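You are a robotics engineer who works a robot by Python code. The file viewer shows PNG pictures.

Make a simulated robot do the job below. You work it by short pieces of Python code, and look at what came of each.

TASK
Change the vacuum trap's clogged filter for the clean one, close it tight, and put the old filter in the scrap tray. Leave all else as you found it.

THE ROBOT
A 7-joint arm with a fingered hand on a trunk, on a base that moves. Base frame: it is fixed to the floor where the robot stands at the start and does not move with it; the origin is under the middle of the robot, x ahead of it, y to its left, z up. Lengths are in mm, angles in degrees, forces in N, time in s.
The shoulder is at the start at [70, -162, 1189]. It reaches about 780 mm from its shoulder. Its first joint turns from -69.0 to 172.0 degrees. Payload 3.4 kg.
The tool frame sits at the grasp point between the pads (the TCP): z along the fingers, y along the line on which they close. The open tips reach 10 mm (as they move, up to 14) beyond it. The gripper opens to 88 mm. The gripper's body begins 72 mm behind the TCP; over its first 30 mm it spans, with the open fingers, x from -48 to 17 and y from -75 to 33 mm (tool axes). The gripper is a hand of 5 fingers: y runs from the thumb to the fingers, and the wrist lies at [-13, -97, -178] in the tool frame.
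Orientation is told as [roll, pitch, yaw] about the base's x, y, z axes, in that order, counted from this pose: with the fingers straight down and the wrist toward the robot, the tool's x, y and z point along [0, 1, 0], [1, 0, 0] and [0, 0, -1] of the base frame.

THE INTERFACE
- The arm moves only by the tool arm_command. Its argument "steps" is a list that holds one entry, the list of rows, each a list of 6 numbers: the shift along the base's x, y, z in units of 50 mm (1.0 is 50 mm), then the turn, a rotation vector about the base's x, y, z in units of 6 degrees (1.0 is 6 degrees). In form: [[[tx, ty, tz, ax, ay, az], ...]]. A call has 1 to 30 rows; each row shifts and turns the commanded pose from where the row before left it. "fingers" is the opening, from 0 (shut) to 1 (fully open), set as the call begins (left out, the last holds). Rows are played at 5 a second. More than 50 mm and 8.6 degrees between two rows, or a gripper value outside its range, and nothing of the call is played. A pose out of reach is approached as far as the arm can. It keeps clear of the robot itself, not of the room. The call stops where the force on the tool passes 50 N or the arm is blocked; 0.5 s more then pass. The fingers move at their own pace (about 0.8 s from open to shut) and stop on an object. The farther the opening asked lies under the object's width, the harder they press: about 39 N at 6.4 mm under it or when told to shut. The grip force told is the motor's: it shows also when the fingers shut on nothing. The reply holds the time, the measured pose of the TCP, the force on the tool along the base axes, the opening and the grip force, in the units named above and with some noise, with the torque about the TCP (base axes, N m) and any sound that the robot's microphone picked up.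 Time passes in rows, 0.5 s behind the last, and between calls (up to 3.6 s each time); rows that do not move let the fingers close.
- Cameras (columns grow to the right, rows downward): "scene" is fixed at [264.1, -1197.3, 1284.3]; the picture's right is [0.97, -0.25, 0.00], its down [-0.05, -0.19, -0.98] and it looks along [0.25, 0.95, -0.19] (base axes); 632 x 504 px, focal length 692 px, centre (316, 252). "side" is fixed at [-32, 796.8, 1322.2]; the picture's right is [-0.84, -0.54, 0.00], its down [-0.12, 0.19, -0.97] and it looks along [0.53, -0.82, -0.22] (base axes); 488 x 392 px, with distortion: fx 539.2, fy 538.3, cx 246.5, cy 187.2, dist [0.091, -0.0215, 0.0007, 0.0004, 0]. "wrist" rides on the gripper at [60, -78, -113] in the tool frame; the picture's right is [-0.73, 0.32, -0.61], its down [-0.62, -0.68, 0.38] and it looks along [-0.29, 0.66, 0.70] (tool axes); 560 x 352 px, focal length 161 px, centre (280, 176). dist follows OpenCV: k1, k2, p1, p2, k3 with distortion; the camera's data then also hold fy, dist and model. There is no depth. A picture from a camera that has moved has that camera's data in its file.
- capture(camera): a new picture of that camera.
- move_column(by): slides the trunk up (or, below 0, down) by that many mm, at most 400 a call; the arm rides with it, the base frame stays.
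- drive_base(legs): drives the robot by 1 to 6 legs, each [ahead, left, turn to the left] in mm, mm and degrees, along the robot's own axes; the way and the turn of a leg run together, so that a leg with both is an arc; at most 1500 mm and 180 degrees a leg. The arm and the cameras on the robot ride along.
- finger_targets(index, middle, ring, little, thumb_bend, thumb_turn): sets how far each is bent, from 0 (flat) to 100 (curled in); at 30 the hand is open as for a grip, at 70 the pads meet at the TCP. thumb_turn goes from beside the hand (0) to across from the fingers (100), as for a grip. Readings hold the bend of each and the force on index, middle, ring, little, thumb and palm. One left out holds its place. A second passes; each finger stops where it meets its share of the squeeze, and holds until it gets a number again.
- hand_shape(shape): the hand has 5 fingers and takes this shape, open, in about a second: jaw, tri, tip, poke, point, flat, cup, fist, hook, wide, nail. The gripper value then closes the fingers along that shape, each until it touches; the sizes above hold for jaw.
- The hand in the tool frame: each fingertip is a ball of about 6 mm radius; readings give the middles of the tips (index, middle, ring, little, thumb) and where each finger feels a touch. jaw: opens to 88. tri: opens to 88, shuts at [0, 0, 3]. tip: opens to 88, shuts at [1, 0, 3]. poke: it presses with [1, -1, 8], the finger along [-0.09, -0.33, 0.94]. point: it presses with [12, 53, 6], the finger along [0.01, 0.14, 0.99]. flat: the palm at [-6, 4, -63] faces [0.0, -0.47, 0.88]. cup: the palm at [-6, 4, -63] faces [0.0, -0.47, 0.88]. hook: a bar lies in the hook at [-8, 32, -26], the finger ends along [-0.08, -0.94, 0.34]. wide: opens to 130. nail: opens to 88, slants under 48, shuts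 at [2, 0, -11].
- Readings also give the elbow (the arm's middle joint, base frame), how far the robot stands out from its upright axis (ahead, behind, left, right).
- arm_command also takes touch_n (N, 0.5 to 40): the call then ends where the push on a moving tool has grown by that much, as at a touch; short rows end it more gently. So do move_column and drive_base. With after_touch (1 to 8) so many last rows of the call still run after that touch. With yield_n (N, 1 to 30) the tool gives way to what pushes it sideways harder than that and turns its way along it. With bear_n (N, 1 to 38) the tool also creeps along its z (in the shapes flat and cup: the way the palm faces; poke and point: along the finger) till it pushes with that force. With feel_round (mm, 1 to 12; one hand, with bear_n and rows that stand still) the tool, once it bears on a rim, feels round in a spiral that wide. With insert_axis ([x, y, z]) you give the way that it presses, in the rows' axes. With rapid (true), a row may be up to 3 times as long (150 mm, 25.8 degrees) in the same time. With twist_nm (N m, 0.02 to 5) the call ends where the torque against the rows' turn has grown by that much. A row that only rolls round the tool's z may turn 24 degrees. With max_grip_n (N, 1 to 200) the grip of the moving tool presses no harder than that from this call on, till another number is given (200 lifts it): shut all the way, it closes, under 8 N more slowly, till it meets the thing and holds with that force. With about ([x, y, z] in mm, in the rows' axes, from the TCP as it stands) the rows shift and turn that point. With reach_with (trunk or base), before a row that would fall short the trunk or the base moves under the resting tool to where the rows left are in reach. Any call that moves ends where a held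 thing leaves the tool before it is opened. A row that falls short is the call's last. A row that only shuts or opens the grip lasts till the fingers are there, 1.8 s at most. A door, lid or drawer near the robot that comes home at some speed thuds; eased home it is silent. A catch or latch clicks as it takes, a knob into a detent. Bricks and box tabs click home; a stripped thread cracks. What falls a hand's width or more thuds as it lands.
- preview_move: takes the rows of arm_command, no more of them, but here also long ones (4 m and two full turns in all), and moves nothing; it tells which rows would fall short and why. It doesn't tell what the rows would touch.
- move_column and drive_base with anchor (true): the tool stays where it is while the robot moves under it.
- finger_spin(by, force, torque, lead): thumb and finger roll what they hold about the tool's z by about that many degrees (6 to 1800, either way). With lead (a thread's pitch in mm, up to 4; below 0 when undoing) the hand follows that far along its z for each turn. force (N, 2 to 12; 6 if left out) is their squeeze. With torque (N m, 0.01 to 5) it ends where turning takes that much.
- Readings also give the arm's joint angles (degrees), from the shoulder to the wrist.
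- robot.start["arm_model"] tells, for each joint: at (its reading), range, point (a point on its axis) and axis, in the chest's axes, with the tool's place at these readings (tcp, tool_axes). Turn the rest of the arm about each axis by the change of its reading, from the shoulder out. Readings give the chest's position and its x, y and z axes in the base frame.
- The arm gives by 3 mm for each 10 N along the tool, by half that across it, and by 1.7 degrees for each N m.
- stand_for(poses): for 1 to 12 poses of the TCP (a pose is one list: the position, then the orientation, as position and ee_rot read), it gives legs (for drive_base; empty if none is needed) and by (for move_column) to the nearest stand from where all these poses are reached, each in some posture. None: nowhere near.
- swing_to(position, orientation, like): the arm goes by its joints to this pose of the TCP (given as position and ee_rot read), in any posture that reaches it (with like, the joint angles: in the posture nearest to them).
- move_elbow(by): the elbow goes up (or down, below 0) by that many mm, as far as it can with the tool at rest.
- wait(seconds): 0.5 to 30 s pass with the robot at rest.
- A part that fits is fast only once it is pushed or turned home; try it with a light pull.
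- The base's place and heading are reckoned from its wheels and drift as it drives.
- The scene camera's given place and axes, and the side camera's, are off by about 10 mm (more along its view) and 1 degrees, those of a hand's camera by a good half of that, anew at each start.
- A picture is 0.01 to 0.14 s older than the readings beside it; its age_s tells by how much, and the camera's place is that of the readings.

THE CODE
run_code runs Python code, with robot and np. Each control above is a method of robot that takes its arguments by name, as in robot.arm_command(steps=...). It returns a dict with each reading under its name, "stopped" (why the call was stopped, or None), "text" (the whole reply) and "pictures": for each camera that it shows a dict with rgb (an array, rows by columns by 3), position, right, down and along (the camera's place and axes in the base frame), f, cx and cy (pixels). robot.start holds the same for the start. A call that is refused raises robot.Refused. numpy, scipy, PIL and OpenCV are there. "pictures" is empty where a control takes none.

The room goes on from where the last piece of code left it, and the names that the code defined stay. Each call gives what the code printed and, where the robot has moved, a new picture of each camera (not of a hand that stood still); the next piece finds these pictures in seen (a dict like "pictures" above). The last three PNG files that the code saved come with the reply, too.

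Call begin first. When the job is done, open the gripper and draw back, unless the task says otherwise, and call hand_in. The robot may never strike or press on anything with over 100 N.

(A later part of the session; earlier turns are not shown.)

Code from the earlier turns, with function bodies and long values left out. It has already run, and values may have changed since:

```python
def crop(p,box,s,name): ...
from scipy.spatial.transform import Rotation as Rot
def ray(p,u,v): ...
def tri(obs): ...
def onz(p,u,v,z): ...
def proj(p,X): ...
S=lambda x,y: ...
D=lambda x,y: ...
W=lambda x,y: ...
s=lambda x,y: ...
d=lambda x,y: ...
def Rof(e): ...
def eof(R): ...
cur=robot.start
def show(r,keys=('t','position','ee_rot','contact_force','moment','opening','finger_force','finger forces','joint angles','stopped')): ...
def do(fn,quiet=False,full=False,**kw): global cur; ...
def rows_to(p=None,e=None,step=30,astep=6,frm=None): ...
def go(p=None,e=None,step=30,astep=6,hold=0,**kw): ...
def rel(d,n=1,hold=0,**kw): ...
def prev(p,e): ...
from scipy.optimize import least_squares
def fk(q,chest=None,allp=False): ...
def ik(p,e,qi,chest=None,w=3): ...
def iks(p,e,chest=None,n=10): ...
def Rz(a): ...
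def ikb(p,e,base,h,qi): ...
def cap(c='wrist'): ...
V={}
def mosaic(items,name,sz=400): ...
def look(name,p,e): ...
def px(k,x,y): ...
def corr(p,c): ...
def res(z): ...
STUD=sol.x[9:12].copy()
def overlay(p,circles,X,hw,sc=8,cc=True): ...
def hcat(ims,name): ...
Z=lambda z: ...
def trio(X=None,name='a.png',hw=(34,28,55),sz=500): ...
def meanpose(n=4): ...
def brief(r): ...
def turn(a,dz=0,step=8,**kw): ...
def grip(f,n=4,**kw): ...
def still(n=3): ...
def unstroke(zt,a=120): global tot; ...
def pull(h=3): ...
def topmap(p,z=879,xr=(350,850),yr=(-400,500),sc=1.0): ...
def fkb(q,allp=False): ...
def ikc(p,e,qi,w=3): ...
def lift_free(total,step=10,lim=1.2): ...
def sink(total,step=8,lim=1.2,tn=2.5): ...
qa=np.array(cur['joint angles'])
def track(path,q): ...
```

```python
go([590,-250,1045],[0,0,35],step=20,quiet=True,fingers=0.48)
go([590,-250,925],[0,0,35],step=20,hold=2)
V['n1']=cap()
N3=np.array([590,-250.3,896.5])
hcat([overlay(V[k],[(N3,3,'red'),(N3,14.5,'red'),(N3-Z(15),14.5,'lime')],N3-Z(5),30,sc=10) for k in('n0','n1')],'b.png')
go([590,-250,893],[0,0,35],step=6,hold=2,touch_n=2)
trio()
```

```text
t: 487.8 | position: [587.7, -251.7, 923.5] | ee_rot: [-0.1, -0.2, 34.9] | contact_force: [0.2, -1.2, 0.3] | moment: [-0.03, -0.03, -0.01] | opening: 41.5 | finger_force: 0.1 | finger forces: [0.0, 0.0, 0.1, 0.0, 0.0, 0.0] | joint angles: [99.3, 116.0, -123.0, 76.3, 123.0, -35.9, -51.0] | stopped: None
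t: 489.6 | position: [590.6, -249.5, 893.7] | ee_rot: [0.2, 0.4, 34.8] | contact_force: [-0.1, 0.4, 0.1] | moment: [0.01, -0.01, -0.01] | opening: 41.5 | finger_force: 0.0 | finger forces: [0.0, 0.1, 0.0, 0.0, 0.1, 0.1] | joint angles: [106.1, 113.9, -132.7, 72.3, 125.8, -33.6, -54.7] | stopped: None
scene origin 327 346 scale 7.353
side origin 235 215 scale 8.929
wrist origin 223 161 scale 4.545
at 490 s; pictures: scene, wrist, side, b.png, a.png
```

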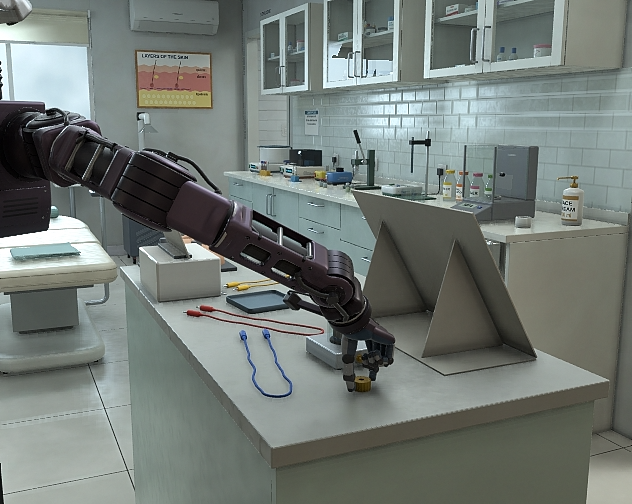

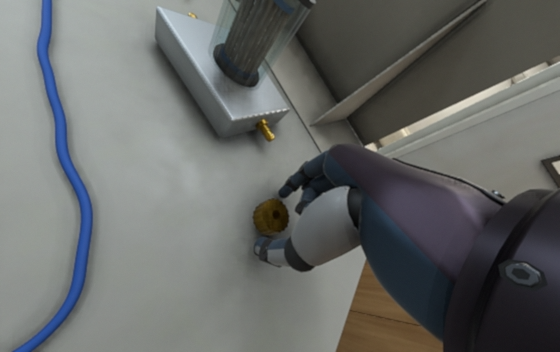

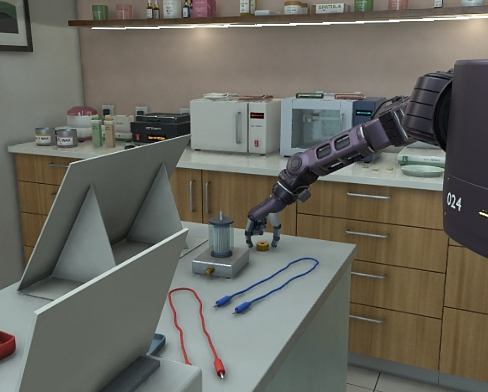

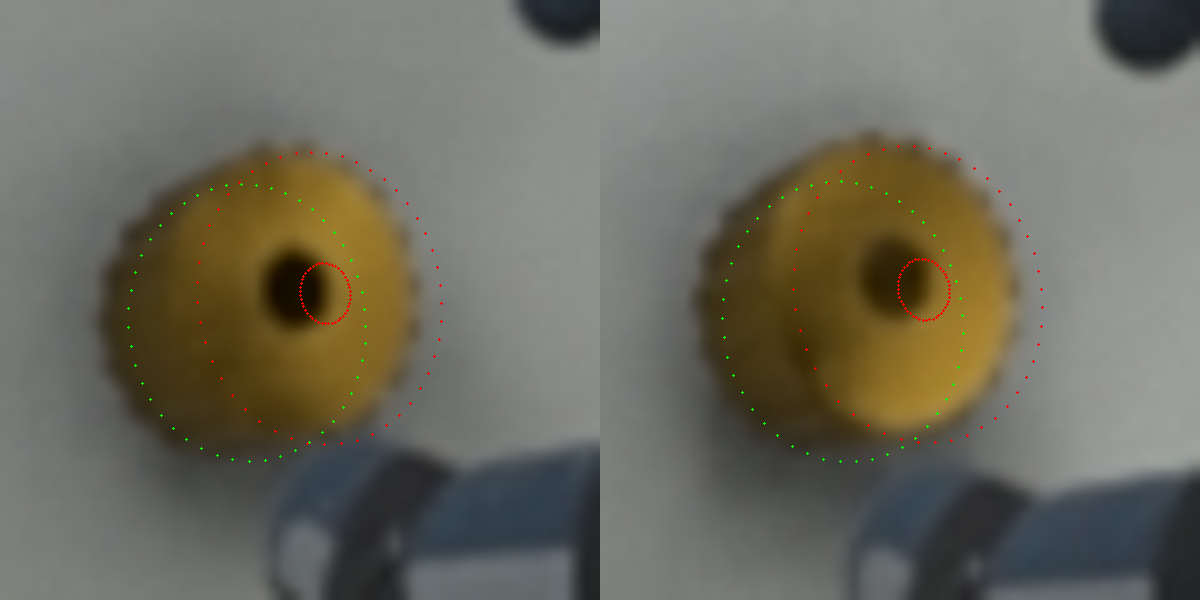

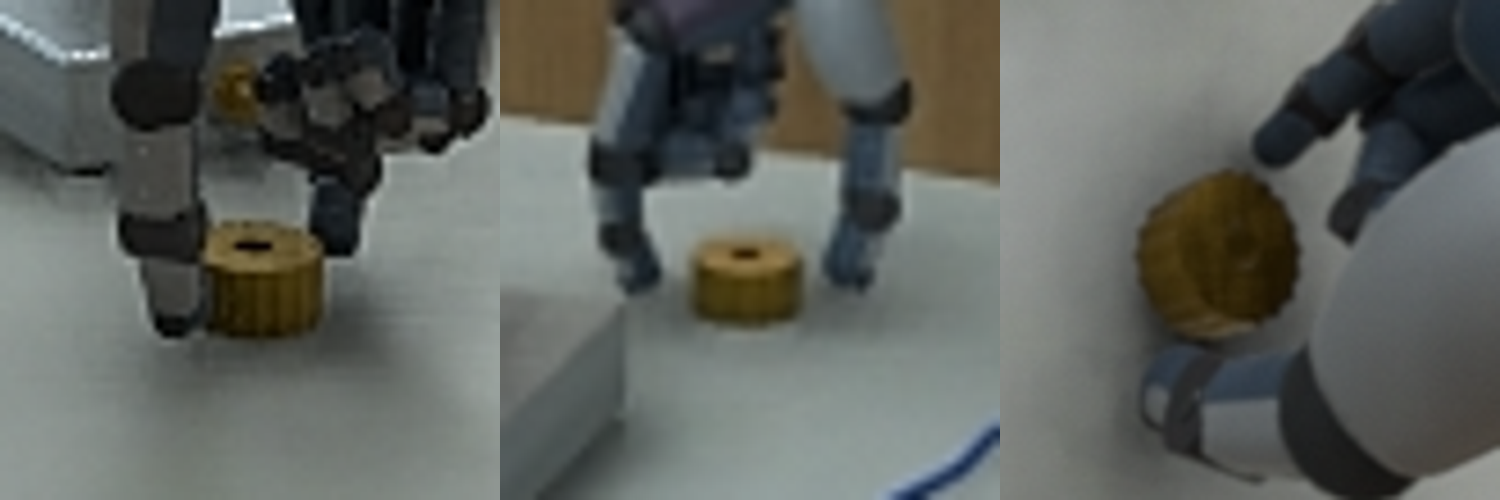

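```python
brief(rel([-0.9,0.9,-0.7],hold=2,quiet=True))
r=grip(0,8,max_grip_n=6);brief(r)
r=grip(0,4,max_grip_n=10);brief(r);print(r['fingertips'],r.get('touch'),r['mean force'])
r=rel([0,0,20],n=5,hold=2)
trio(name='b.png')
go([590,-250,1045],[0,0,38],step=20,quiet=True)
go([607.2,-103.6,1045],[0,0,40],step=20,quiet=True)
go([607.2,-103.6,1024],[0,0,40],step=7,hold=2,touch_n=2)
trio(STUD+Z(8),hw=(22,18,40))
```

```text
[588.6, -248.2, 893.5] [0.2, 0.5, 34.8] F [0.6, -0.2, -0.5] M [-0.01, -0.04, 0.04] op 41.5 [0.0, 0.0, 0.0, 0.1, 0.0, 0.0]  []
[588.5, -248.4, 893.5] [0.2, 0.4, 34.8] F [0.0, -0.3, 0.8] M [0.01, 0.03, 0.0] op 24.5 [5.3, 0.0, 0.1, 0.0, 5.4, 0.0]  []
[588.5, -248.4, 893.6] [0.2, 0.4, 34.8] F [0.1, 0.2, 0.6] M [-0.01, -0.01, 0.01] op 23.4 [9.0, 0.0, 0.0, 0.1, 9.2, 0.0]  []
[[-0.4, 18.3, 3.2], [-7.0, -2.4, -49.2], [-21.2, -4.1, -54.3], [-31.5, -4.6, -59.2], [-0.4, -18.6, 1.5]] [[0.1, 13.8, 2.9], None, None, None, [0.5, -15.2, 2.1]] [0.09, -0.02, 0.05]
t: 495.4 | position: [589.6, -249.0, 913.8] | ee_rot: [0.2, 0.4, 34.8] | contact_force: [0.0, -0.4, -0.3] | moment: [-0.02, 0.06, 0.01] | opening: 23.3 | finger_force: 10.2 | finger forces: [9.1, 0.1, 0.1, 0.0, 9.1, 0.0] | joint angles: [100.8, 114.8, -126.1, 75.5, 123.3, -34.7, -51.1] | stopped: None
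scene origin 326 333 scale 7.353
side origin 235 207 scale 8.929
wrist origin 224 162 scale 4.545
t: 500.7 | position: [607.6, -102.5, 1026.0] | ee_rot: [0.2, -0.2, 40.2] | contact_force: [0.0, -0.2, -1.4] | moment: [0.01, 0.03, 0.01] | opening: 22.5 | finger_force: 9.9 | finger forces: [9.2, 0.0, 0.0, 0.0, 9.3, 0.0] | joint angles: [75.7, 109.0, -89.7, 99.2, 99.0, -39.4, -10.4] | stopped: None
scene origin 321 261 scale 11.364
side origin 203 191 scale 13.889
wrist origin 227 180 scale 6.25
at 501 s; pictures: scene, wrist, side, b.png, a.png
```

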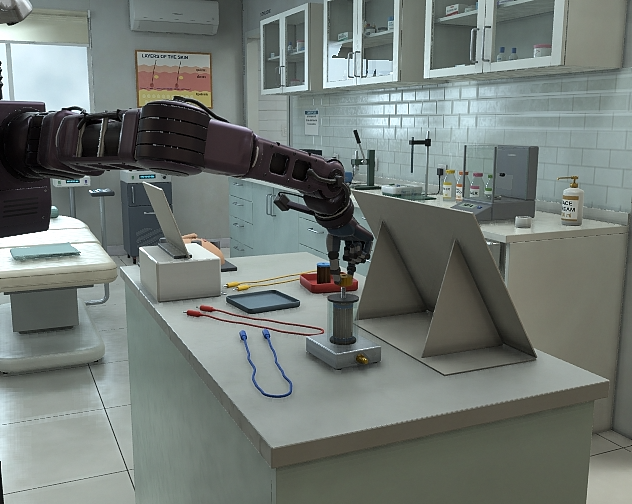

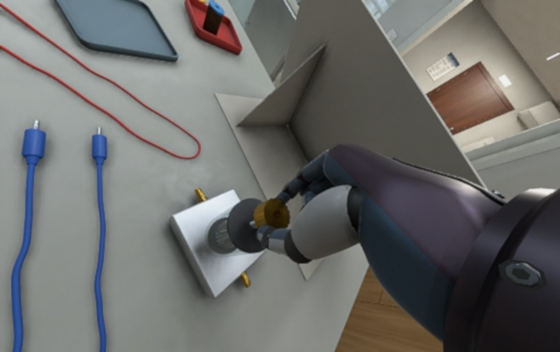

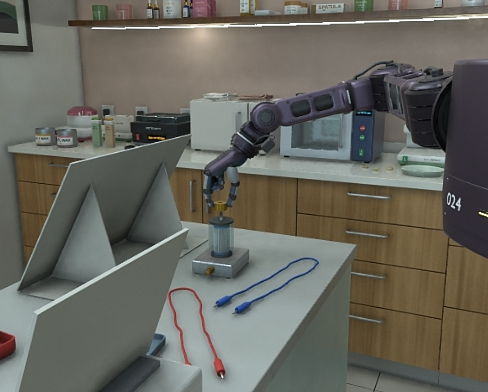

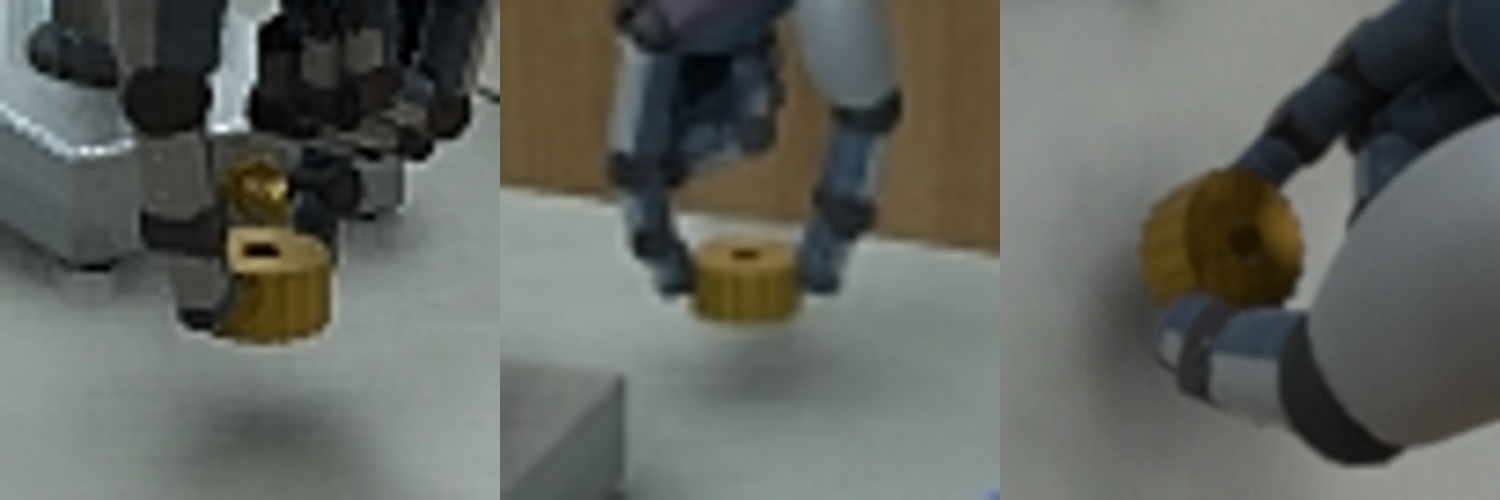

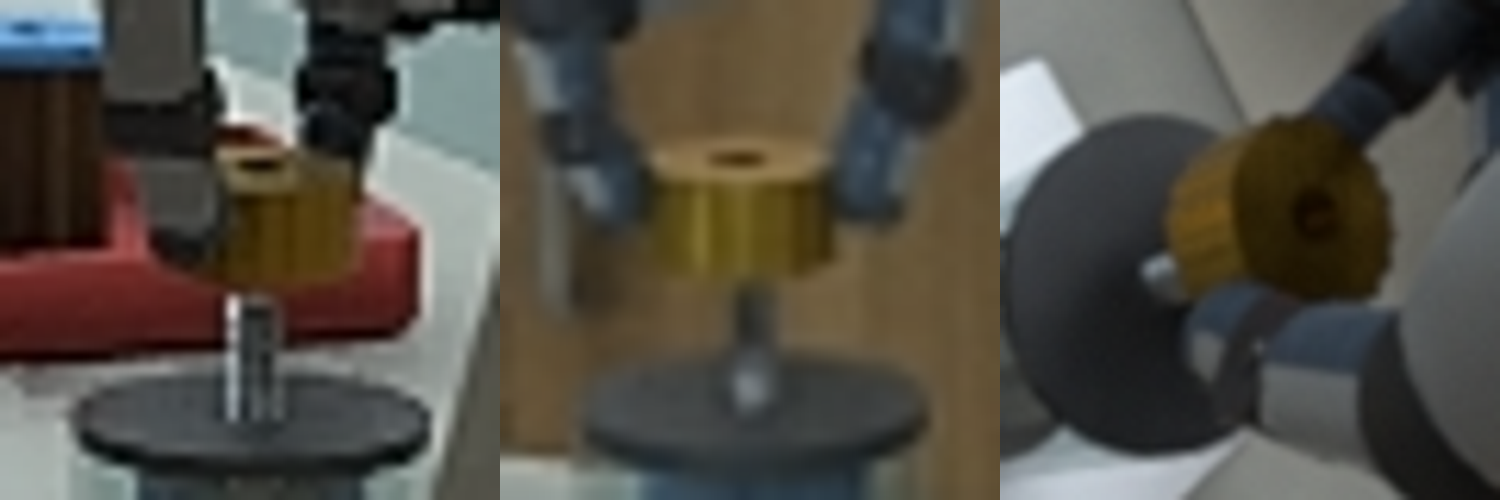

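```python
brief(rel([-1.5,-1.2,-3],n=2,hold=2,quiet=True,touch_n=2))
trio(STUD+Z(8),hw=(22,18,40))
```

```text
[605.9, -104.6, 1022.3] [0.2, -0.2, 40.2] F [0.5, 0.4, -0.7] M [0.01, -0.02, 0.01] op 23.2 [10.2, 0.0, 0.1, 0.1, 10.2, 0.0]  []
scene origin 321 261 scale 11.364
side origin 203 191 scale 13.889
wrist origin 230 176 scale 6.25
at 502 s; pictures: scene, wrist, side, a.png
```

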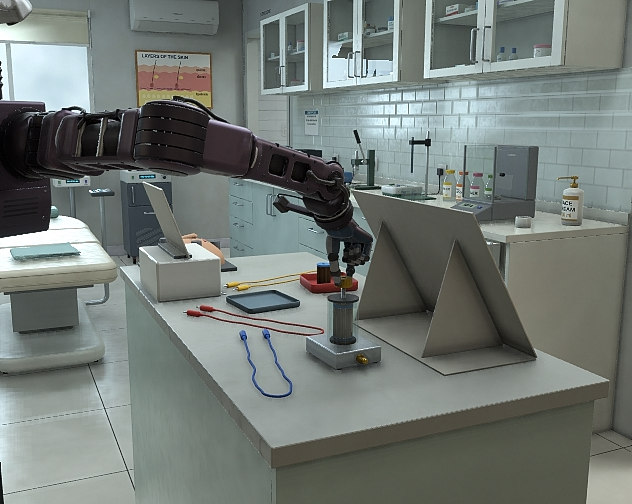

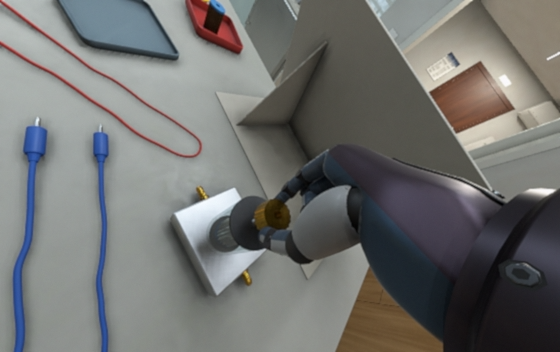

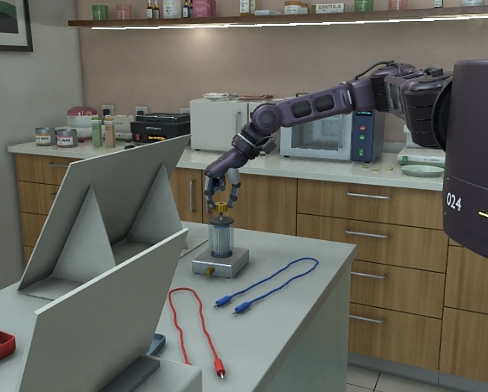

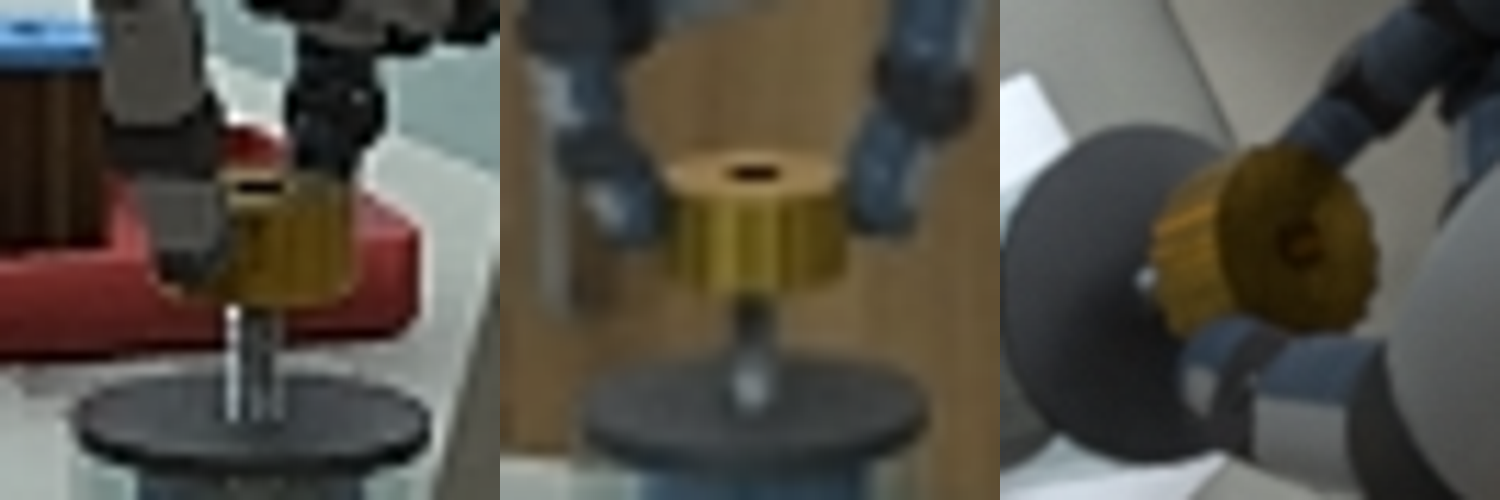

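```python
r=rel([0,0.6,-2],n=1,hold=2,quiet=True,touch_n=2);brief(r)
if not r['stopped']: r=sink(20,step=4,tn=2)
trio(STUD,hw=(22,18,40))
```

```text
[607.0, -104.2, 1019.4] [0.2, -0.2, 40.2] F [0.9, -0.7, -1.4] M [0.01, 0.01, 0.0] op 23.2 [10.2, 0.0, 0.0, 0.0, 10.1, 0.0]  []
[607.5, -103.5, 1015.9] [-0.03  0.   -0.88] 23.0 
[606.6, -105.0, 1011.4] [ 0.08  0.07 -0.83] 23.0 
[605.7, -103.5, 1006.3] [ 1.05 -0.07 -0.63] 23.0 
[606.7, -103.3, 1007.9] [-0.5 -0.1 -0.4] 23.2 stopped in row 2: the force on
scene origin 321 266 scale 11.364
side origin 203 194 scale 13.889
wrist origin 235 177 scale 6.25
at 508 s; pictures: scene, wrist, side, a.png
```

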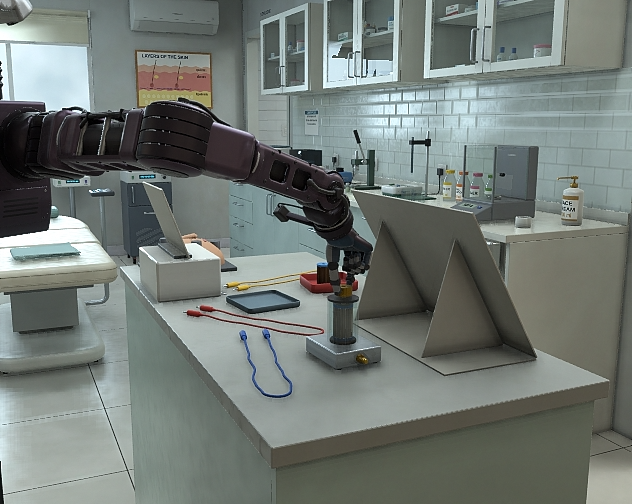

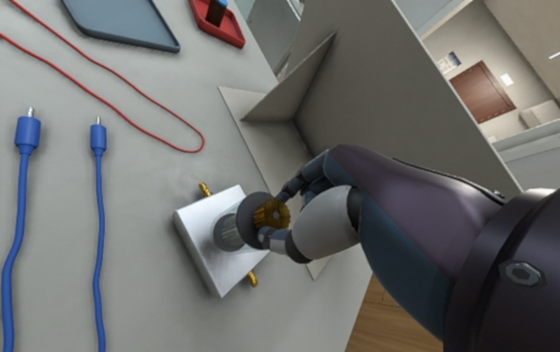

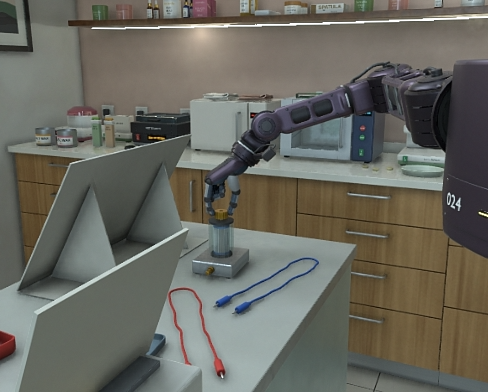

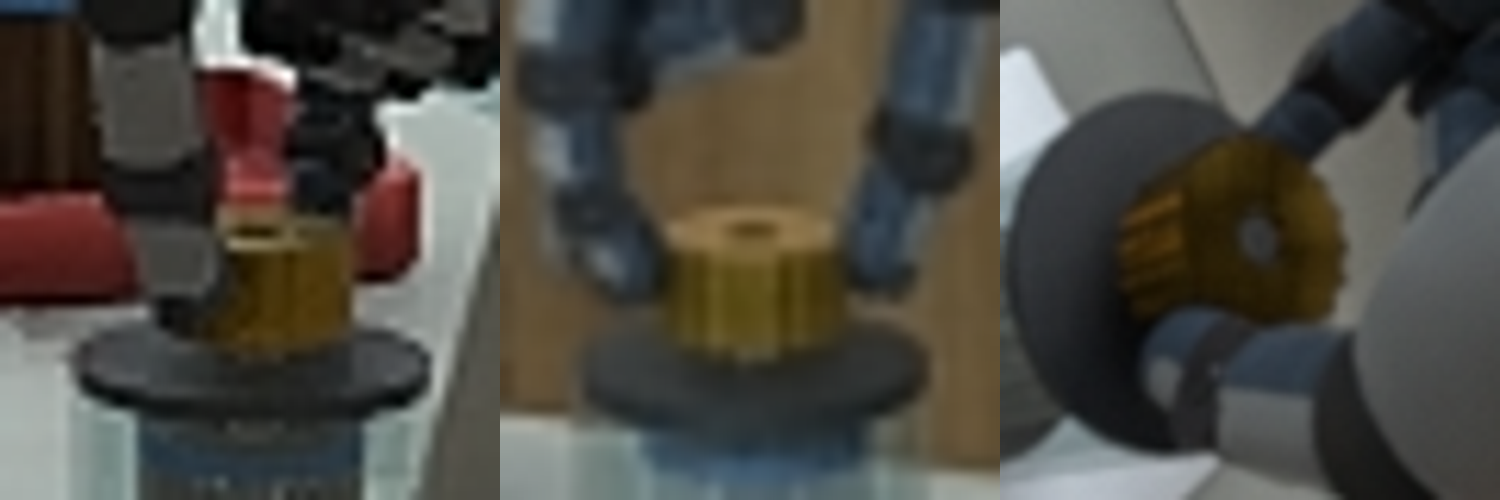

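```python
r=rel([0,0,-2],n=1,hold=3,quiet=True);brief(r);print(r['mean force'])
def snd(r): return [l for l in r['text'].split('\n') if 'sound' in l or 'heard' in l or 'reach' in l]
for i in range(4):
    r=turn(-20,step=5,twist_nm=0.15);brief(r)
    if r['stopped']: break
ton=40-cur['ee_rot'][2]
print(pull(4),ton)
trio(STUD,hw=(22,18,40))
```

```text
[606.8, -103.3, 1007.6] [0.2, -0.2, 40.2] F [0.9, 0.6, 0.6] M [-0.01, -0.02, 0.02] op 23.2 [10.0, 0.0, 0.1, 0.0, 10.0, 0.0]  []
[0.28, -0.15, 0.23]
[607.0, -103.3, 1007.8] [0.2, 0.2, 19.8] F [-0.2, 0.4, 0.4] M [0.0, -0.02, 0.03] op 22.9 [10.0, 0.1, 0.0, 0.0, 10.2, 0.0]  []
[606.9, -103.3, 1007.5] [0.2, 0.1, 0.1] F [-0.8, 0.8, 2.1] M [0.03, 0.01, 0.04] op 22.0 [9.5, 0.0, 0.0, 0.0, 10.2, 0.0]  []
[606.9, -102.9, 1007.5] [0.3, 0.2, -20.1] F [1.0, -0.4, 1.1] M [0.0, -0.02, 0.04] op 22.0 [10.0, 0.1, 0.0, 0.0, 9.5, 0.0]  []
[605.4, -103.9, 1006.6] [-0.2, 0.2, -39.9] F [0.9, 0.6, 1.7] M [-0.01, 0.0, -0.01] op 22.2 [10.3, 0.0, 0.1, 0.0, 10.2, 0.1]  []
(array([1.31, 1.13, 1.32]), array([-0.21, -0.17, -4.15]), 1007.4) 79.9
scene origin 321 266 scale 11.364
side origin 203 194 scale 13.889
wrist origin 234 175 scale 6.25
at 517 s; pictures: scene, wrist, side, a.png
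```

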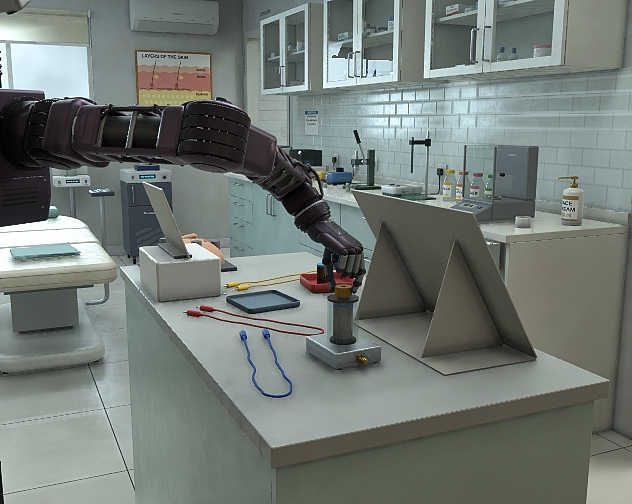

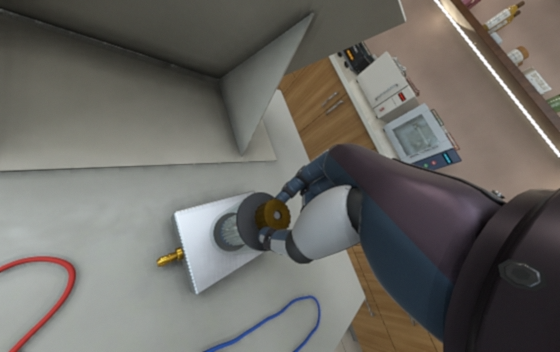

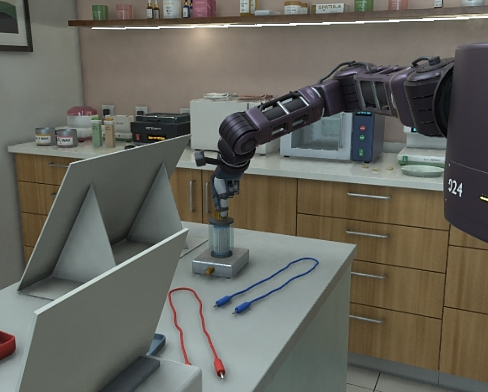

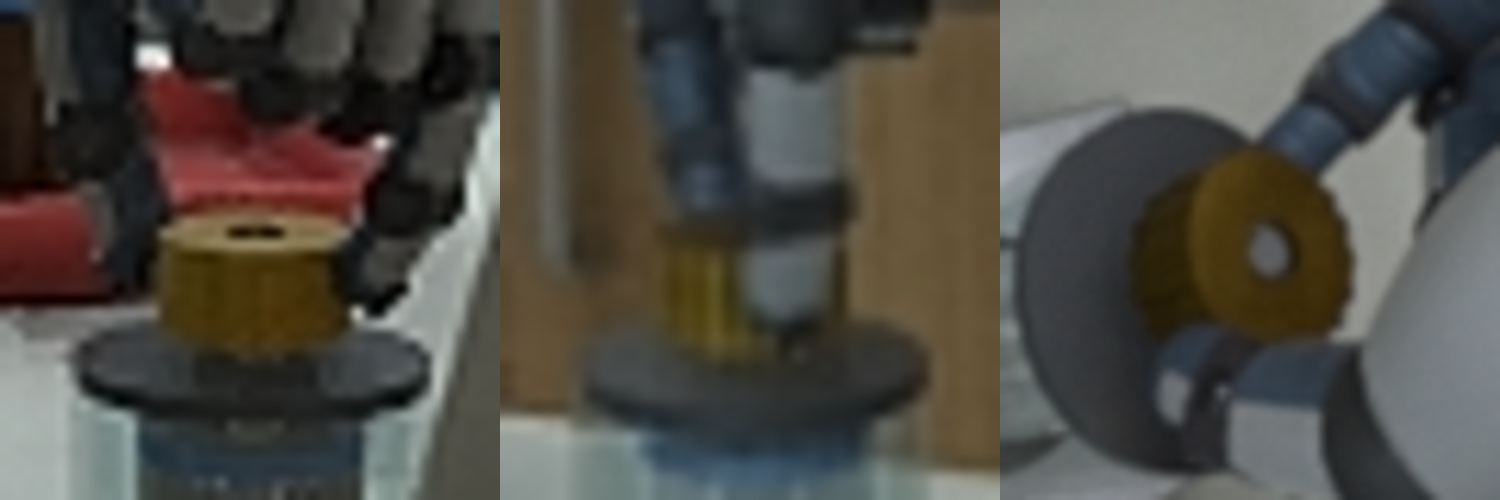

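```python
def onstroke(zt,tw=0.15,g=10,step=6):
    global ton
    grip(0.42,3)
    r=turn(80-cur['ee_rot'][2],step=10);assert not r['stopped'],r['text']
    d=np.array([607,-103.6,zt])-r['position'];d=np.where(abs(d)>1.2,np.round(d*2)/2*0.8,0)
    if d.any(): rel(d,quiet=True)
    r=grip(0,4,max_grip_n=g);y0=r['ee_rot'][2]
    r=turn(-120,step=step,twist_nm=tw);ton+=y0-r['ee_rot'][2]
    print(round(ton),end=' ');brief(r)
    return r
for i in range(9):
    r=onstroke(1005.5-ton/360*1.25)
    if r['stopped']: break
trio(STUD,hw=(22,18,40))
```

```text
200 [606.6, -104.6, 1005.0] [0.2, 0.3, -40.3] F [-0.4, 2.0, 0.1] M [-0.03, -0.03, 0.04] op 23.8 [9.3, 0.0, 0.1, 0.0, 10.2, 0.0]  []
320 [606.4, -104.6, 1004.1] [0.0, 0.3, -40.1] F [-0.7, -1.2, 0.7] M [0.01, -0.01, 0.02] op 23.2 [9.9, 0.0, 0.0, 0.0, 9.8, 0.0]  []
440 [608.2, -104.8, 1003.0] [0.3, 0.1, -39.9] F [-0.1, 2.5, -0.4] M [-0.03, -0.01, 0.01] op 24.4 [9.0, 0.1, 0.1, 0.1, 10.2, 0.0]  []
560 [607.5, -104.0, 1002.6] [0.2, 0.1, -40.1] F [3.5, -0.5, -0.4] M [-0.02, -0.01, 0.04] op 24.5 [11.4, 0.0, 0.0, 0.0, 8.4, 0.0]  []
680 [607.3, -103.9, 1003.0] [0.0, 0.2, -40.3] F [-0.6, -2.6, 0.1] M [-0.02, 0.0, 0.03] op 23.0 [9.7, 0.0, 0.0, 0.0, 9.5, 0.1]  []
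800 [607.5, -103.3, 1003.4] [0.3, 0.1, -40.0] F [-3.6, -1.6, 0.2] M [-0.02, 0.0, 0.06] op 24.8 [8.6, 0.0, 0.1, 0.1, 10.4, 0.0]  []
920 [606.8, -103.6, 1002.6] [0.0, 0.1, -39.7] F [-0.5, -1.6, 0.6] M [-0.02, -0.05, 0.04] op 24.4 [10.4, 0.0, 0.0, 0.0, 9.2, 0.0]  []
1040 [607.5, -107.6, 1002.2] [0.2, -0.3, -40.2] F [-3.5, -5.2, 0.0] M [-0.05, -0.01, 0.04] op 22.3 [9.9, 0.0, 0.0, 0.0, 10.1, 0.1]  []
1160 [604.8, -105.7, 1001.8] [0.3, 0.1, -39.6] F [-5.1, -3.7, 0.0] M [-0.02, 0.03, 0.02] op 23.7 [7.8, 0.1, 0.1, 0.0, 9.9, 0.1]  []
scene origin 321 266 scale 11.364
side origin 203 194 scale 13.889
wrist origin 234 173 scale 6.25
at 618 s; pictures: scene, wrist, side, a.png
```

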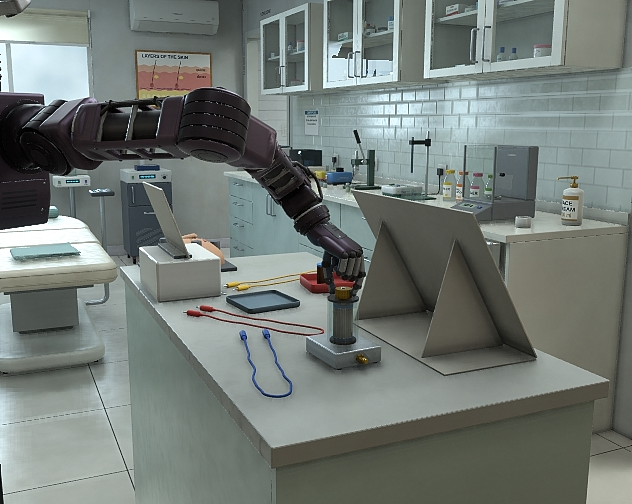

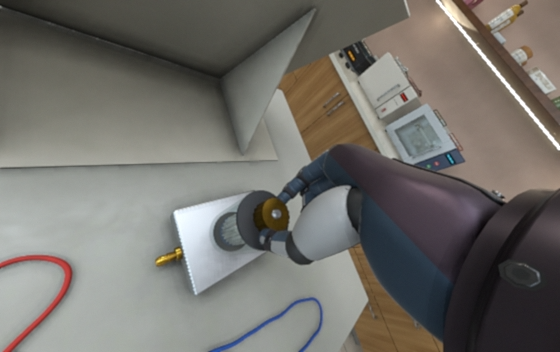

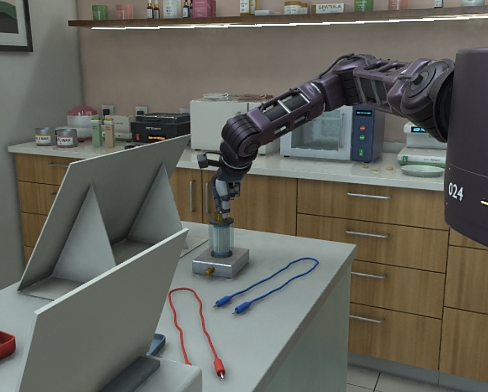

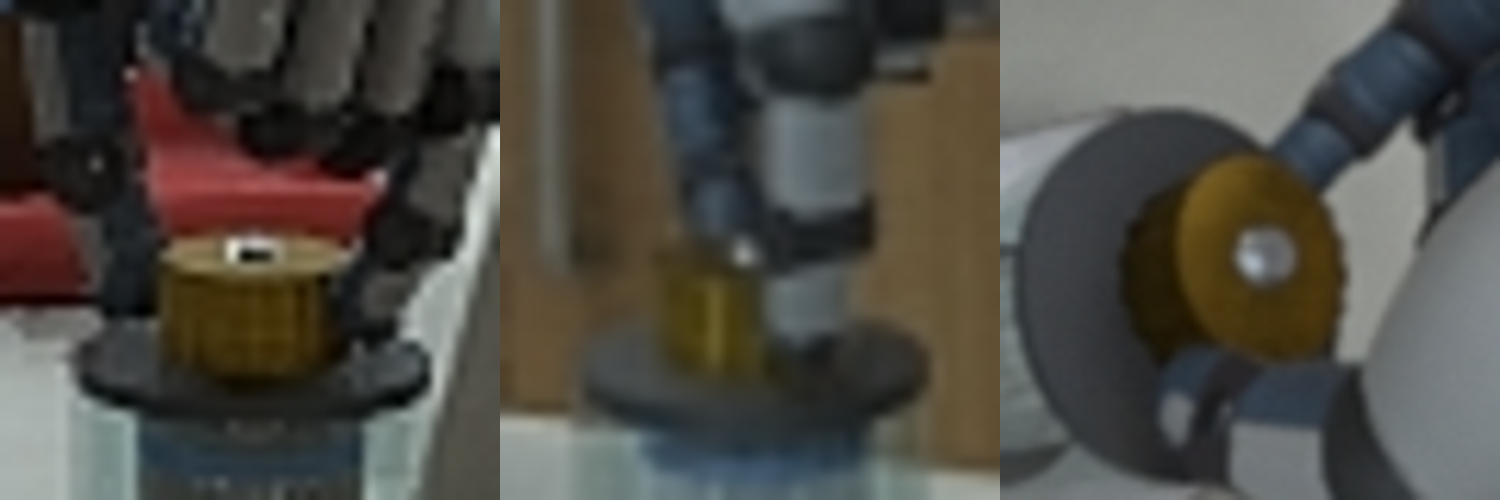

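```python
def centre(zt,tol=0.9):
    for k in range(4):
        r=still(2);d=np.array([607,-103.6,zt])-r['position']
        if np.abs(d).max()<=tol: break
        rel(np.round(d*0.8*2)/2,quiet=True)
    return r
def onstroke2(zt,y0=55,a=75,tw=0.12,g=12):
    global ton
    grip(0.42,3)
    r=turn(y0-cur['ee_rot'][2],step=8);assert not r['stopped'],r['text']
    r=centre(zt);print('centred',r['position'])
    r=grip(0,4,max_grip_n=g)
    for k in range(a//15):
        ya=cur['ee_rot'][2];r=turn(-15,step=3,twist_nm=tw);ton+=ya-r['ee_rot'][2]
        print(round(ton),end=' ');brief(r)
        if r['stopped'] or r['moment'][2]>0.15: return True
    return False
for i in range(5):
    if onstroke2(1000.5): break
trio(STUD-Z(40),hw=(50,40,75))
```

```text
centred [607.9, -105.7, 1001.1]
1176 [607.3, -103.4, 999.6] [0.3, 0.0, 39.7] F [-0.7, -1.9, -0.4] M [0.01, 0.02, 0.03] op 26.1 [8.2, 0.1, 0.0, 0.0, 10.1, 0.0]  []
1191 [607.5, -103.6, 999.6] [0.0, -0.1, 24.5] F [-1.7, 0.9, 0.7] M [0.0, 0.0, 0.05] op 27.2 [4.7, 0.0, 0.0, 0.0, 4.9, 0.1]  []
1206 [607.0, -103.1, 1000.3] [0.1, 0.3, 9.6] F [-1.1, -0.6, 0.0] M [0.03, 0.03, 0.04] op 28.0 [4.4, 0.0, 0.1, 0.1, 4.4, 0.0]  []
1220 [607.2, -103.3, 1000.5] [0.1, 0.1, -5.0] F [0.0, 1.6, 0.3] M [0.0, 0.01, 0.02] op 28.0 [4.9, 0.0, 0.0, 0.1, 4.2, 0.0]  []
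1236 [607.1, -103.6, 1000.4] [0.2, 0.3, -20.5] F [0.9, 2.4, 0.0] M [-0.02, 0.0, 0.02] op 26.9 [4.9, 0.0, 0.1, 0.0, 4.0, 0.0]  []
centred [606.5, -103.9, 999.9]
1250 [606.8, -103.7, 999.7] [0.1, -0.2, 40.1] F [-0.1, 0.7, 1.1] M [0.02, 0.0, 0.04] op 23.3 [11.3, 0.0, 0.0, 0.0, 10.8, 0.0]  []
1265 [607.2, -103.2, 999.7] [0.0, 0.0, 25.0] F [-1.0, -1.4, 0.3] M [0.02, 0.01, 0.03] op 23.2 [10.5, 0.0, 0.0, 0.0, 11.9, 0.0]  []
1280 [608.8, -103.9, 999.4] [0.2, 0.0, 10.1] F [-0.2, -1.1, 2.6] M [0.04, -0.01, 0.0] op 23.4 [11.5, 0.0, 0.1, 0.0, 11.8, 0.0]  []
1296 [608.8, -103.9, 999.7] [0.2, 0.2, -5.1] F [0.8, -0.8, 1.5] M [0.0, 0.02, 0.02] op 23.3 [11.7, 0.0, 0.0, 0.0, 11.1, 0.1]  []
1311 [608.6, -104.0, 999.6] [0.2, 0.1, -20.1] F [-0.5, -0.7, 1.3] M [0.05, 0.01, 0.0] op 22.8 [11.0, 0.1, 0.0, 0.1, 12.0, 0.0]  []
centred [605.2, -104.6, 1001.8]
1325 [607.9, -103.2, 998.7] [0.2, 0.2, 40.2] F [-1.3, 0.4, 0.7] M [0.0, -0.04, 0.03] op 22.3 [5.2, 0.0, 0.0, 0.0, 5.8, 0.0]  []
1340 [607.8, -102.9, 1000.8] [-0.1, 0.1, 25.2] F [-1.2, -1.1, -0.4] M [-0.03, 0.01, 0.02] op 24.0 [7.5, 0.0, 0.0, 0.0, 9.3, 0.1]  []
1355 [609.0, -104.9, 999.2] [0.2, 0.0, 10.2] F [-0.4, -3.0, 0.0] M [-0.02, 0.0, 0.07] op 22.9 [10.4, 0.0, 0.1, 0.1, 10.9, 0.0]  []
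1370 [608.5, -105.4, 999.4] [0.1, 0.1, -4.8] F [0.2, -4.1, -0.2] M [-0.01, 0.03, 0.02] op 22.2 [11.0, 0.0, 0.0, 0.1, 10.6, 0.0]  []
1385 [606.8, -104.7, 999.5] [0.2, -0.2, -19.8] F [-2.1, -5.0, 0.1] M [0.0, 0.0, -0.01] op 22.4 [12.0, 0.0, 0.0, 0.0, 11.1, 0.0]  []
centred [607.2, -103.3, 999.9]
1400 [607.8, -102.2, 998.9] [0.3, 0.0, 39.8] F [-0.5, 0.4, 0.2] M [0.02, 0.0, 0.06] op 23.3 [11.5, 0.0, 0.0, 0.0, 11.5, 0.0]  []
1415 [607.7, -104.0, 999.7] [0.3, 0.1, 24.7] F [0.7, 1.6, -0.7] M [0.0, -0.03, 0.02] op 23.0 [12.0, 0.0, 0.0, 0.0, 10.8, 0.0]  []
1430 [607.7, -103.6, 999.3] [0.0, 0.4, 9.5] F [-0.1, 0.2, 0.8] M [0.02, 0.0, 0.06] op 23.0 [11.5, 0.1, 0.0, 0.1, 11.7, 0.0]  []
1445 [607.7, -103.8, 999.7] [0.2, 0.2, -5.2] F [-1.1, -2.0, 0.3] M [-0.02, -0.02, 0.05] op 22.6 [11.1, 0.0, 0.1, 0.0, 11.8, 0.1]  []
1460 [607.3, -103.9, 999.6] [0.2, 0.2, -20.3] F [1.1, -2.6, -0.2] M [0.01, -0.01, 0.09] op 22.3 [12.8, 0.0, 0.0, 0.1, 11.6, 0.0]  []
centred [607.3, -103.3, 1000.2]
1475 [607.2, -103.2, 1000.4] [-0.1, 0.2, 40.0] F [1.2, 0.6, -0.7] M [0.01, -0.01, 0.05] op 21.0 [12.0, 0.0, 0.0, 0.0, 11.3, 0.1]  []
1490 [608.1, -103.3, 1000.6] [0.2, 0.2, 25.2] F [0.3, -1.1, -1.4] M [-0.01, -0.01, 0.12] op 21.4 [11.5, 0.0, 0.0, 0.0, 11.7, 0.1]  []
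1505 [608.4, -103.1, 1000.8] [0.0, 0.3, 10.2] F [0.3, -1.6, -0.7] M [-0.01, -0.01, 0.18] op 20.9 [11.3, 0.0, 0.0, 0.0, 12.9, 0.0]  []
scene origin 293 261 scale 5.0
side origin 181 190 scale 6.25
wrist origin 180 148 scale 3.333
at 696 s; pictures: scene, wrist, side, a.png
```

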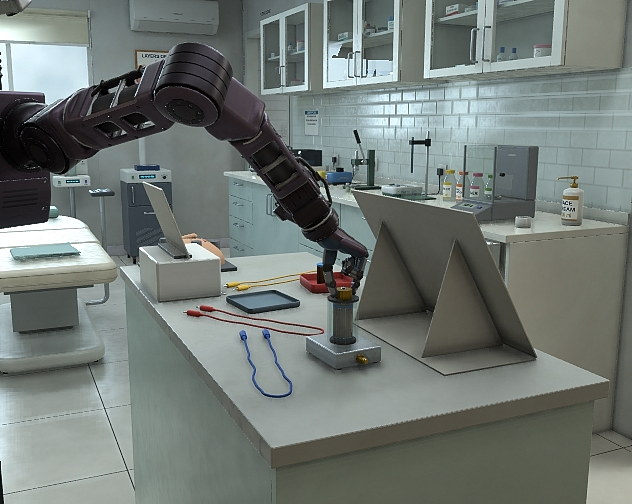

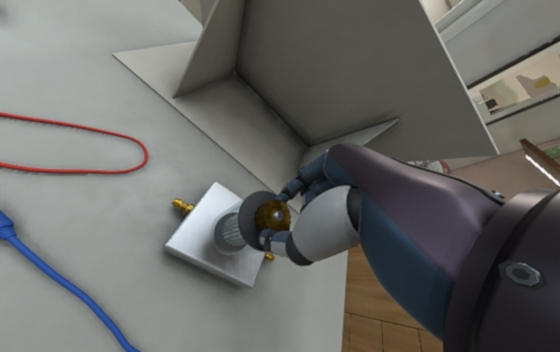

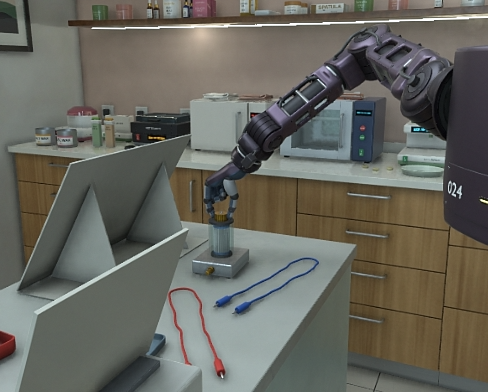

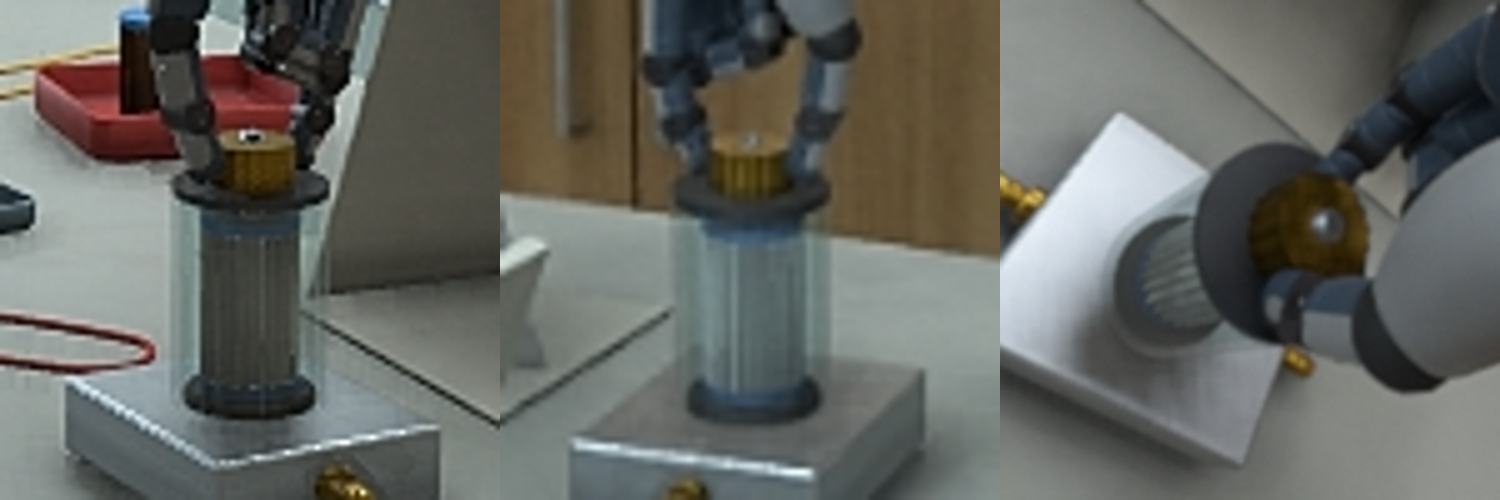

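```python
def mz(n=4):
    return float(np.mean([do('wait',seconds=0.5,quiet=True)['moment'][2] for i in range(n)]))
s0=cap('scene')
print('now',mz())
r=grip(0,3,max_grip_n=18);brief(r);print(mz())
for k in range(8):
    ya=cur['ee_rot'][2];r=turn(-4.5,step=1.5,twist_nm=0.15);ton+=ya-r['ee_rot'][2]
    m=mz(3);print(round(ton),round(m,3),end=' ');brief(r)
    if r['stopped'] or m>0.26: break
trio(STUD-Z(50),hw=(50,40,75))
```

```text
now 0.16249999999999998
[608.3, -103.5, 1000.8] [0.0, 0.3, 10.3] F [-0.9, -2.9, -1.4] M [0.01, -0.02, 0.17] op 19.9 [16.7, 0.1, 0.0, 0.0, 18.3, 0.0]  []
0.14
1509 0.167 [607.9, -103.6, 1000.9] [0.1, 0.2, 5.8] F [0.7, -3.6, -2.2] M [0.0, -0.05, 0.18] op 20.4 [17.6, 0.1, 0.0, 0.0, 18.1, 0.1]  []
1513 0.2 [607.8, -103.7, 1001.1] [0.1, 0.2, 1.5] F [-0.4, -2.8, -3.3] M [0.04, -0.04, 0.16] op 20.3 [17.6, 0.0, 0.1, 0.0, 18.1, 0.1]  []
1518 0.217 [607.9, -103.7, 1000.8] [0.2, 0.1, -2.9] F [-0.2, -4.4, 0.0] M [0.0, 0.01, 0.22] op 20.2 [17.1, 0.0, 0.0, 0.1, 19.1, 0.0]  []
1522 0.25 [607.1, -104.5, 999.5] [0.3, 0.0, -7.2] F [-1.5, -3.5, -0.5] M [-0.01, 0.0, 0.27] op 20.4 [17.5, 0.0, 0.1, 0.0, 18.9, 0.1]  []
1527 0.11 [607.1, -104.3, 999.5] [0.2, 0.2, -12.0] F [-2.1, -2.7, -0.6] M [0.02, -0.01, 0.29] op 20.4 [17.8, 0.1, 0.1, 0.0, 19.2, 0.1]  []
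1531 -0.003 [614.6, -104.5, 1003.5] [0.4, -0.3, -17.0] F [7.8, -1.0, -0.5] M [-0.01, -0.01, -0.01] op 2.9 [18.4, 0.1, 0.0, 0.0, 0.0, 0.1] stopped in row 3: the held thing left the tool; the commanded pose is now the measured one []
scene origin 293 266 scale 5.0
side origin 181 195 scale 6.25
wrist origin 171 157 scale 3.333
at 716 s; pictures: scene, wrist, side, a.png
```

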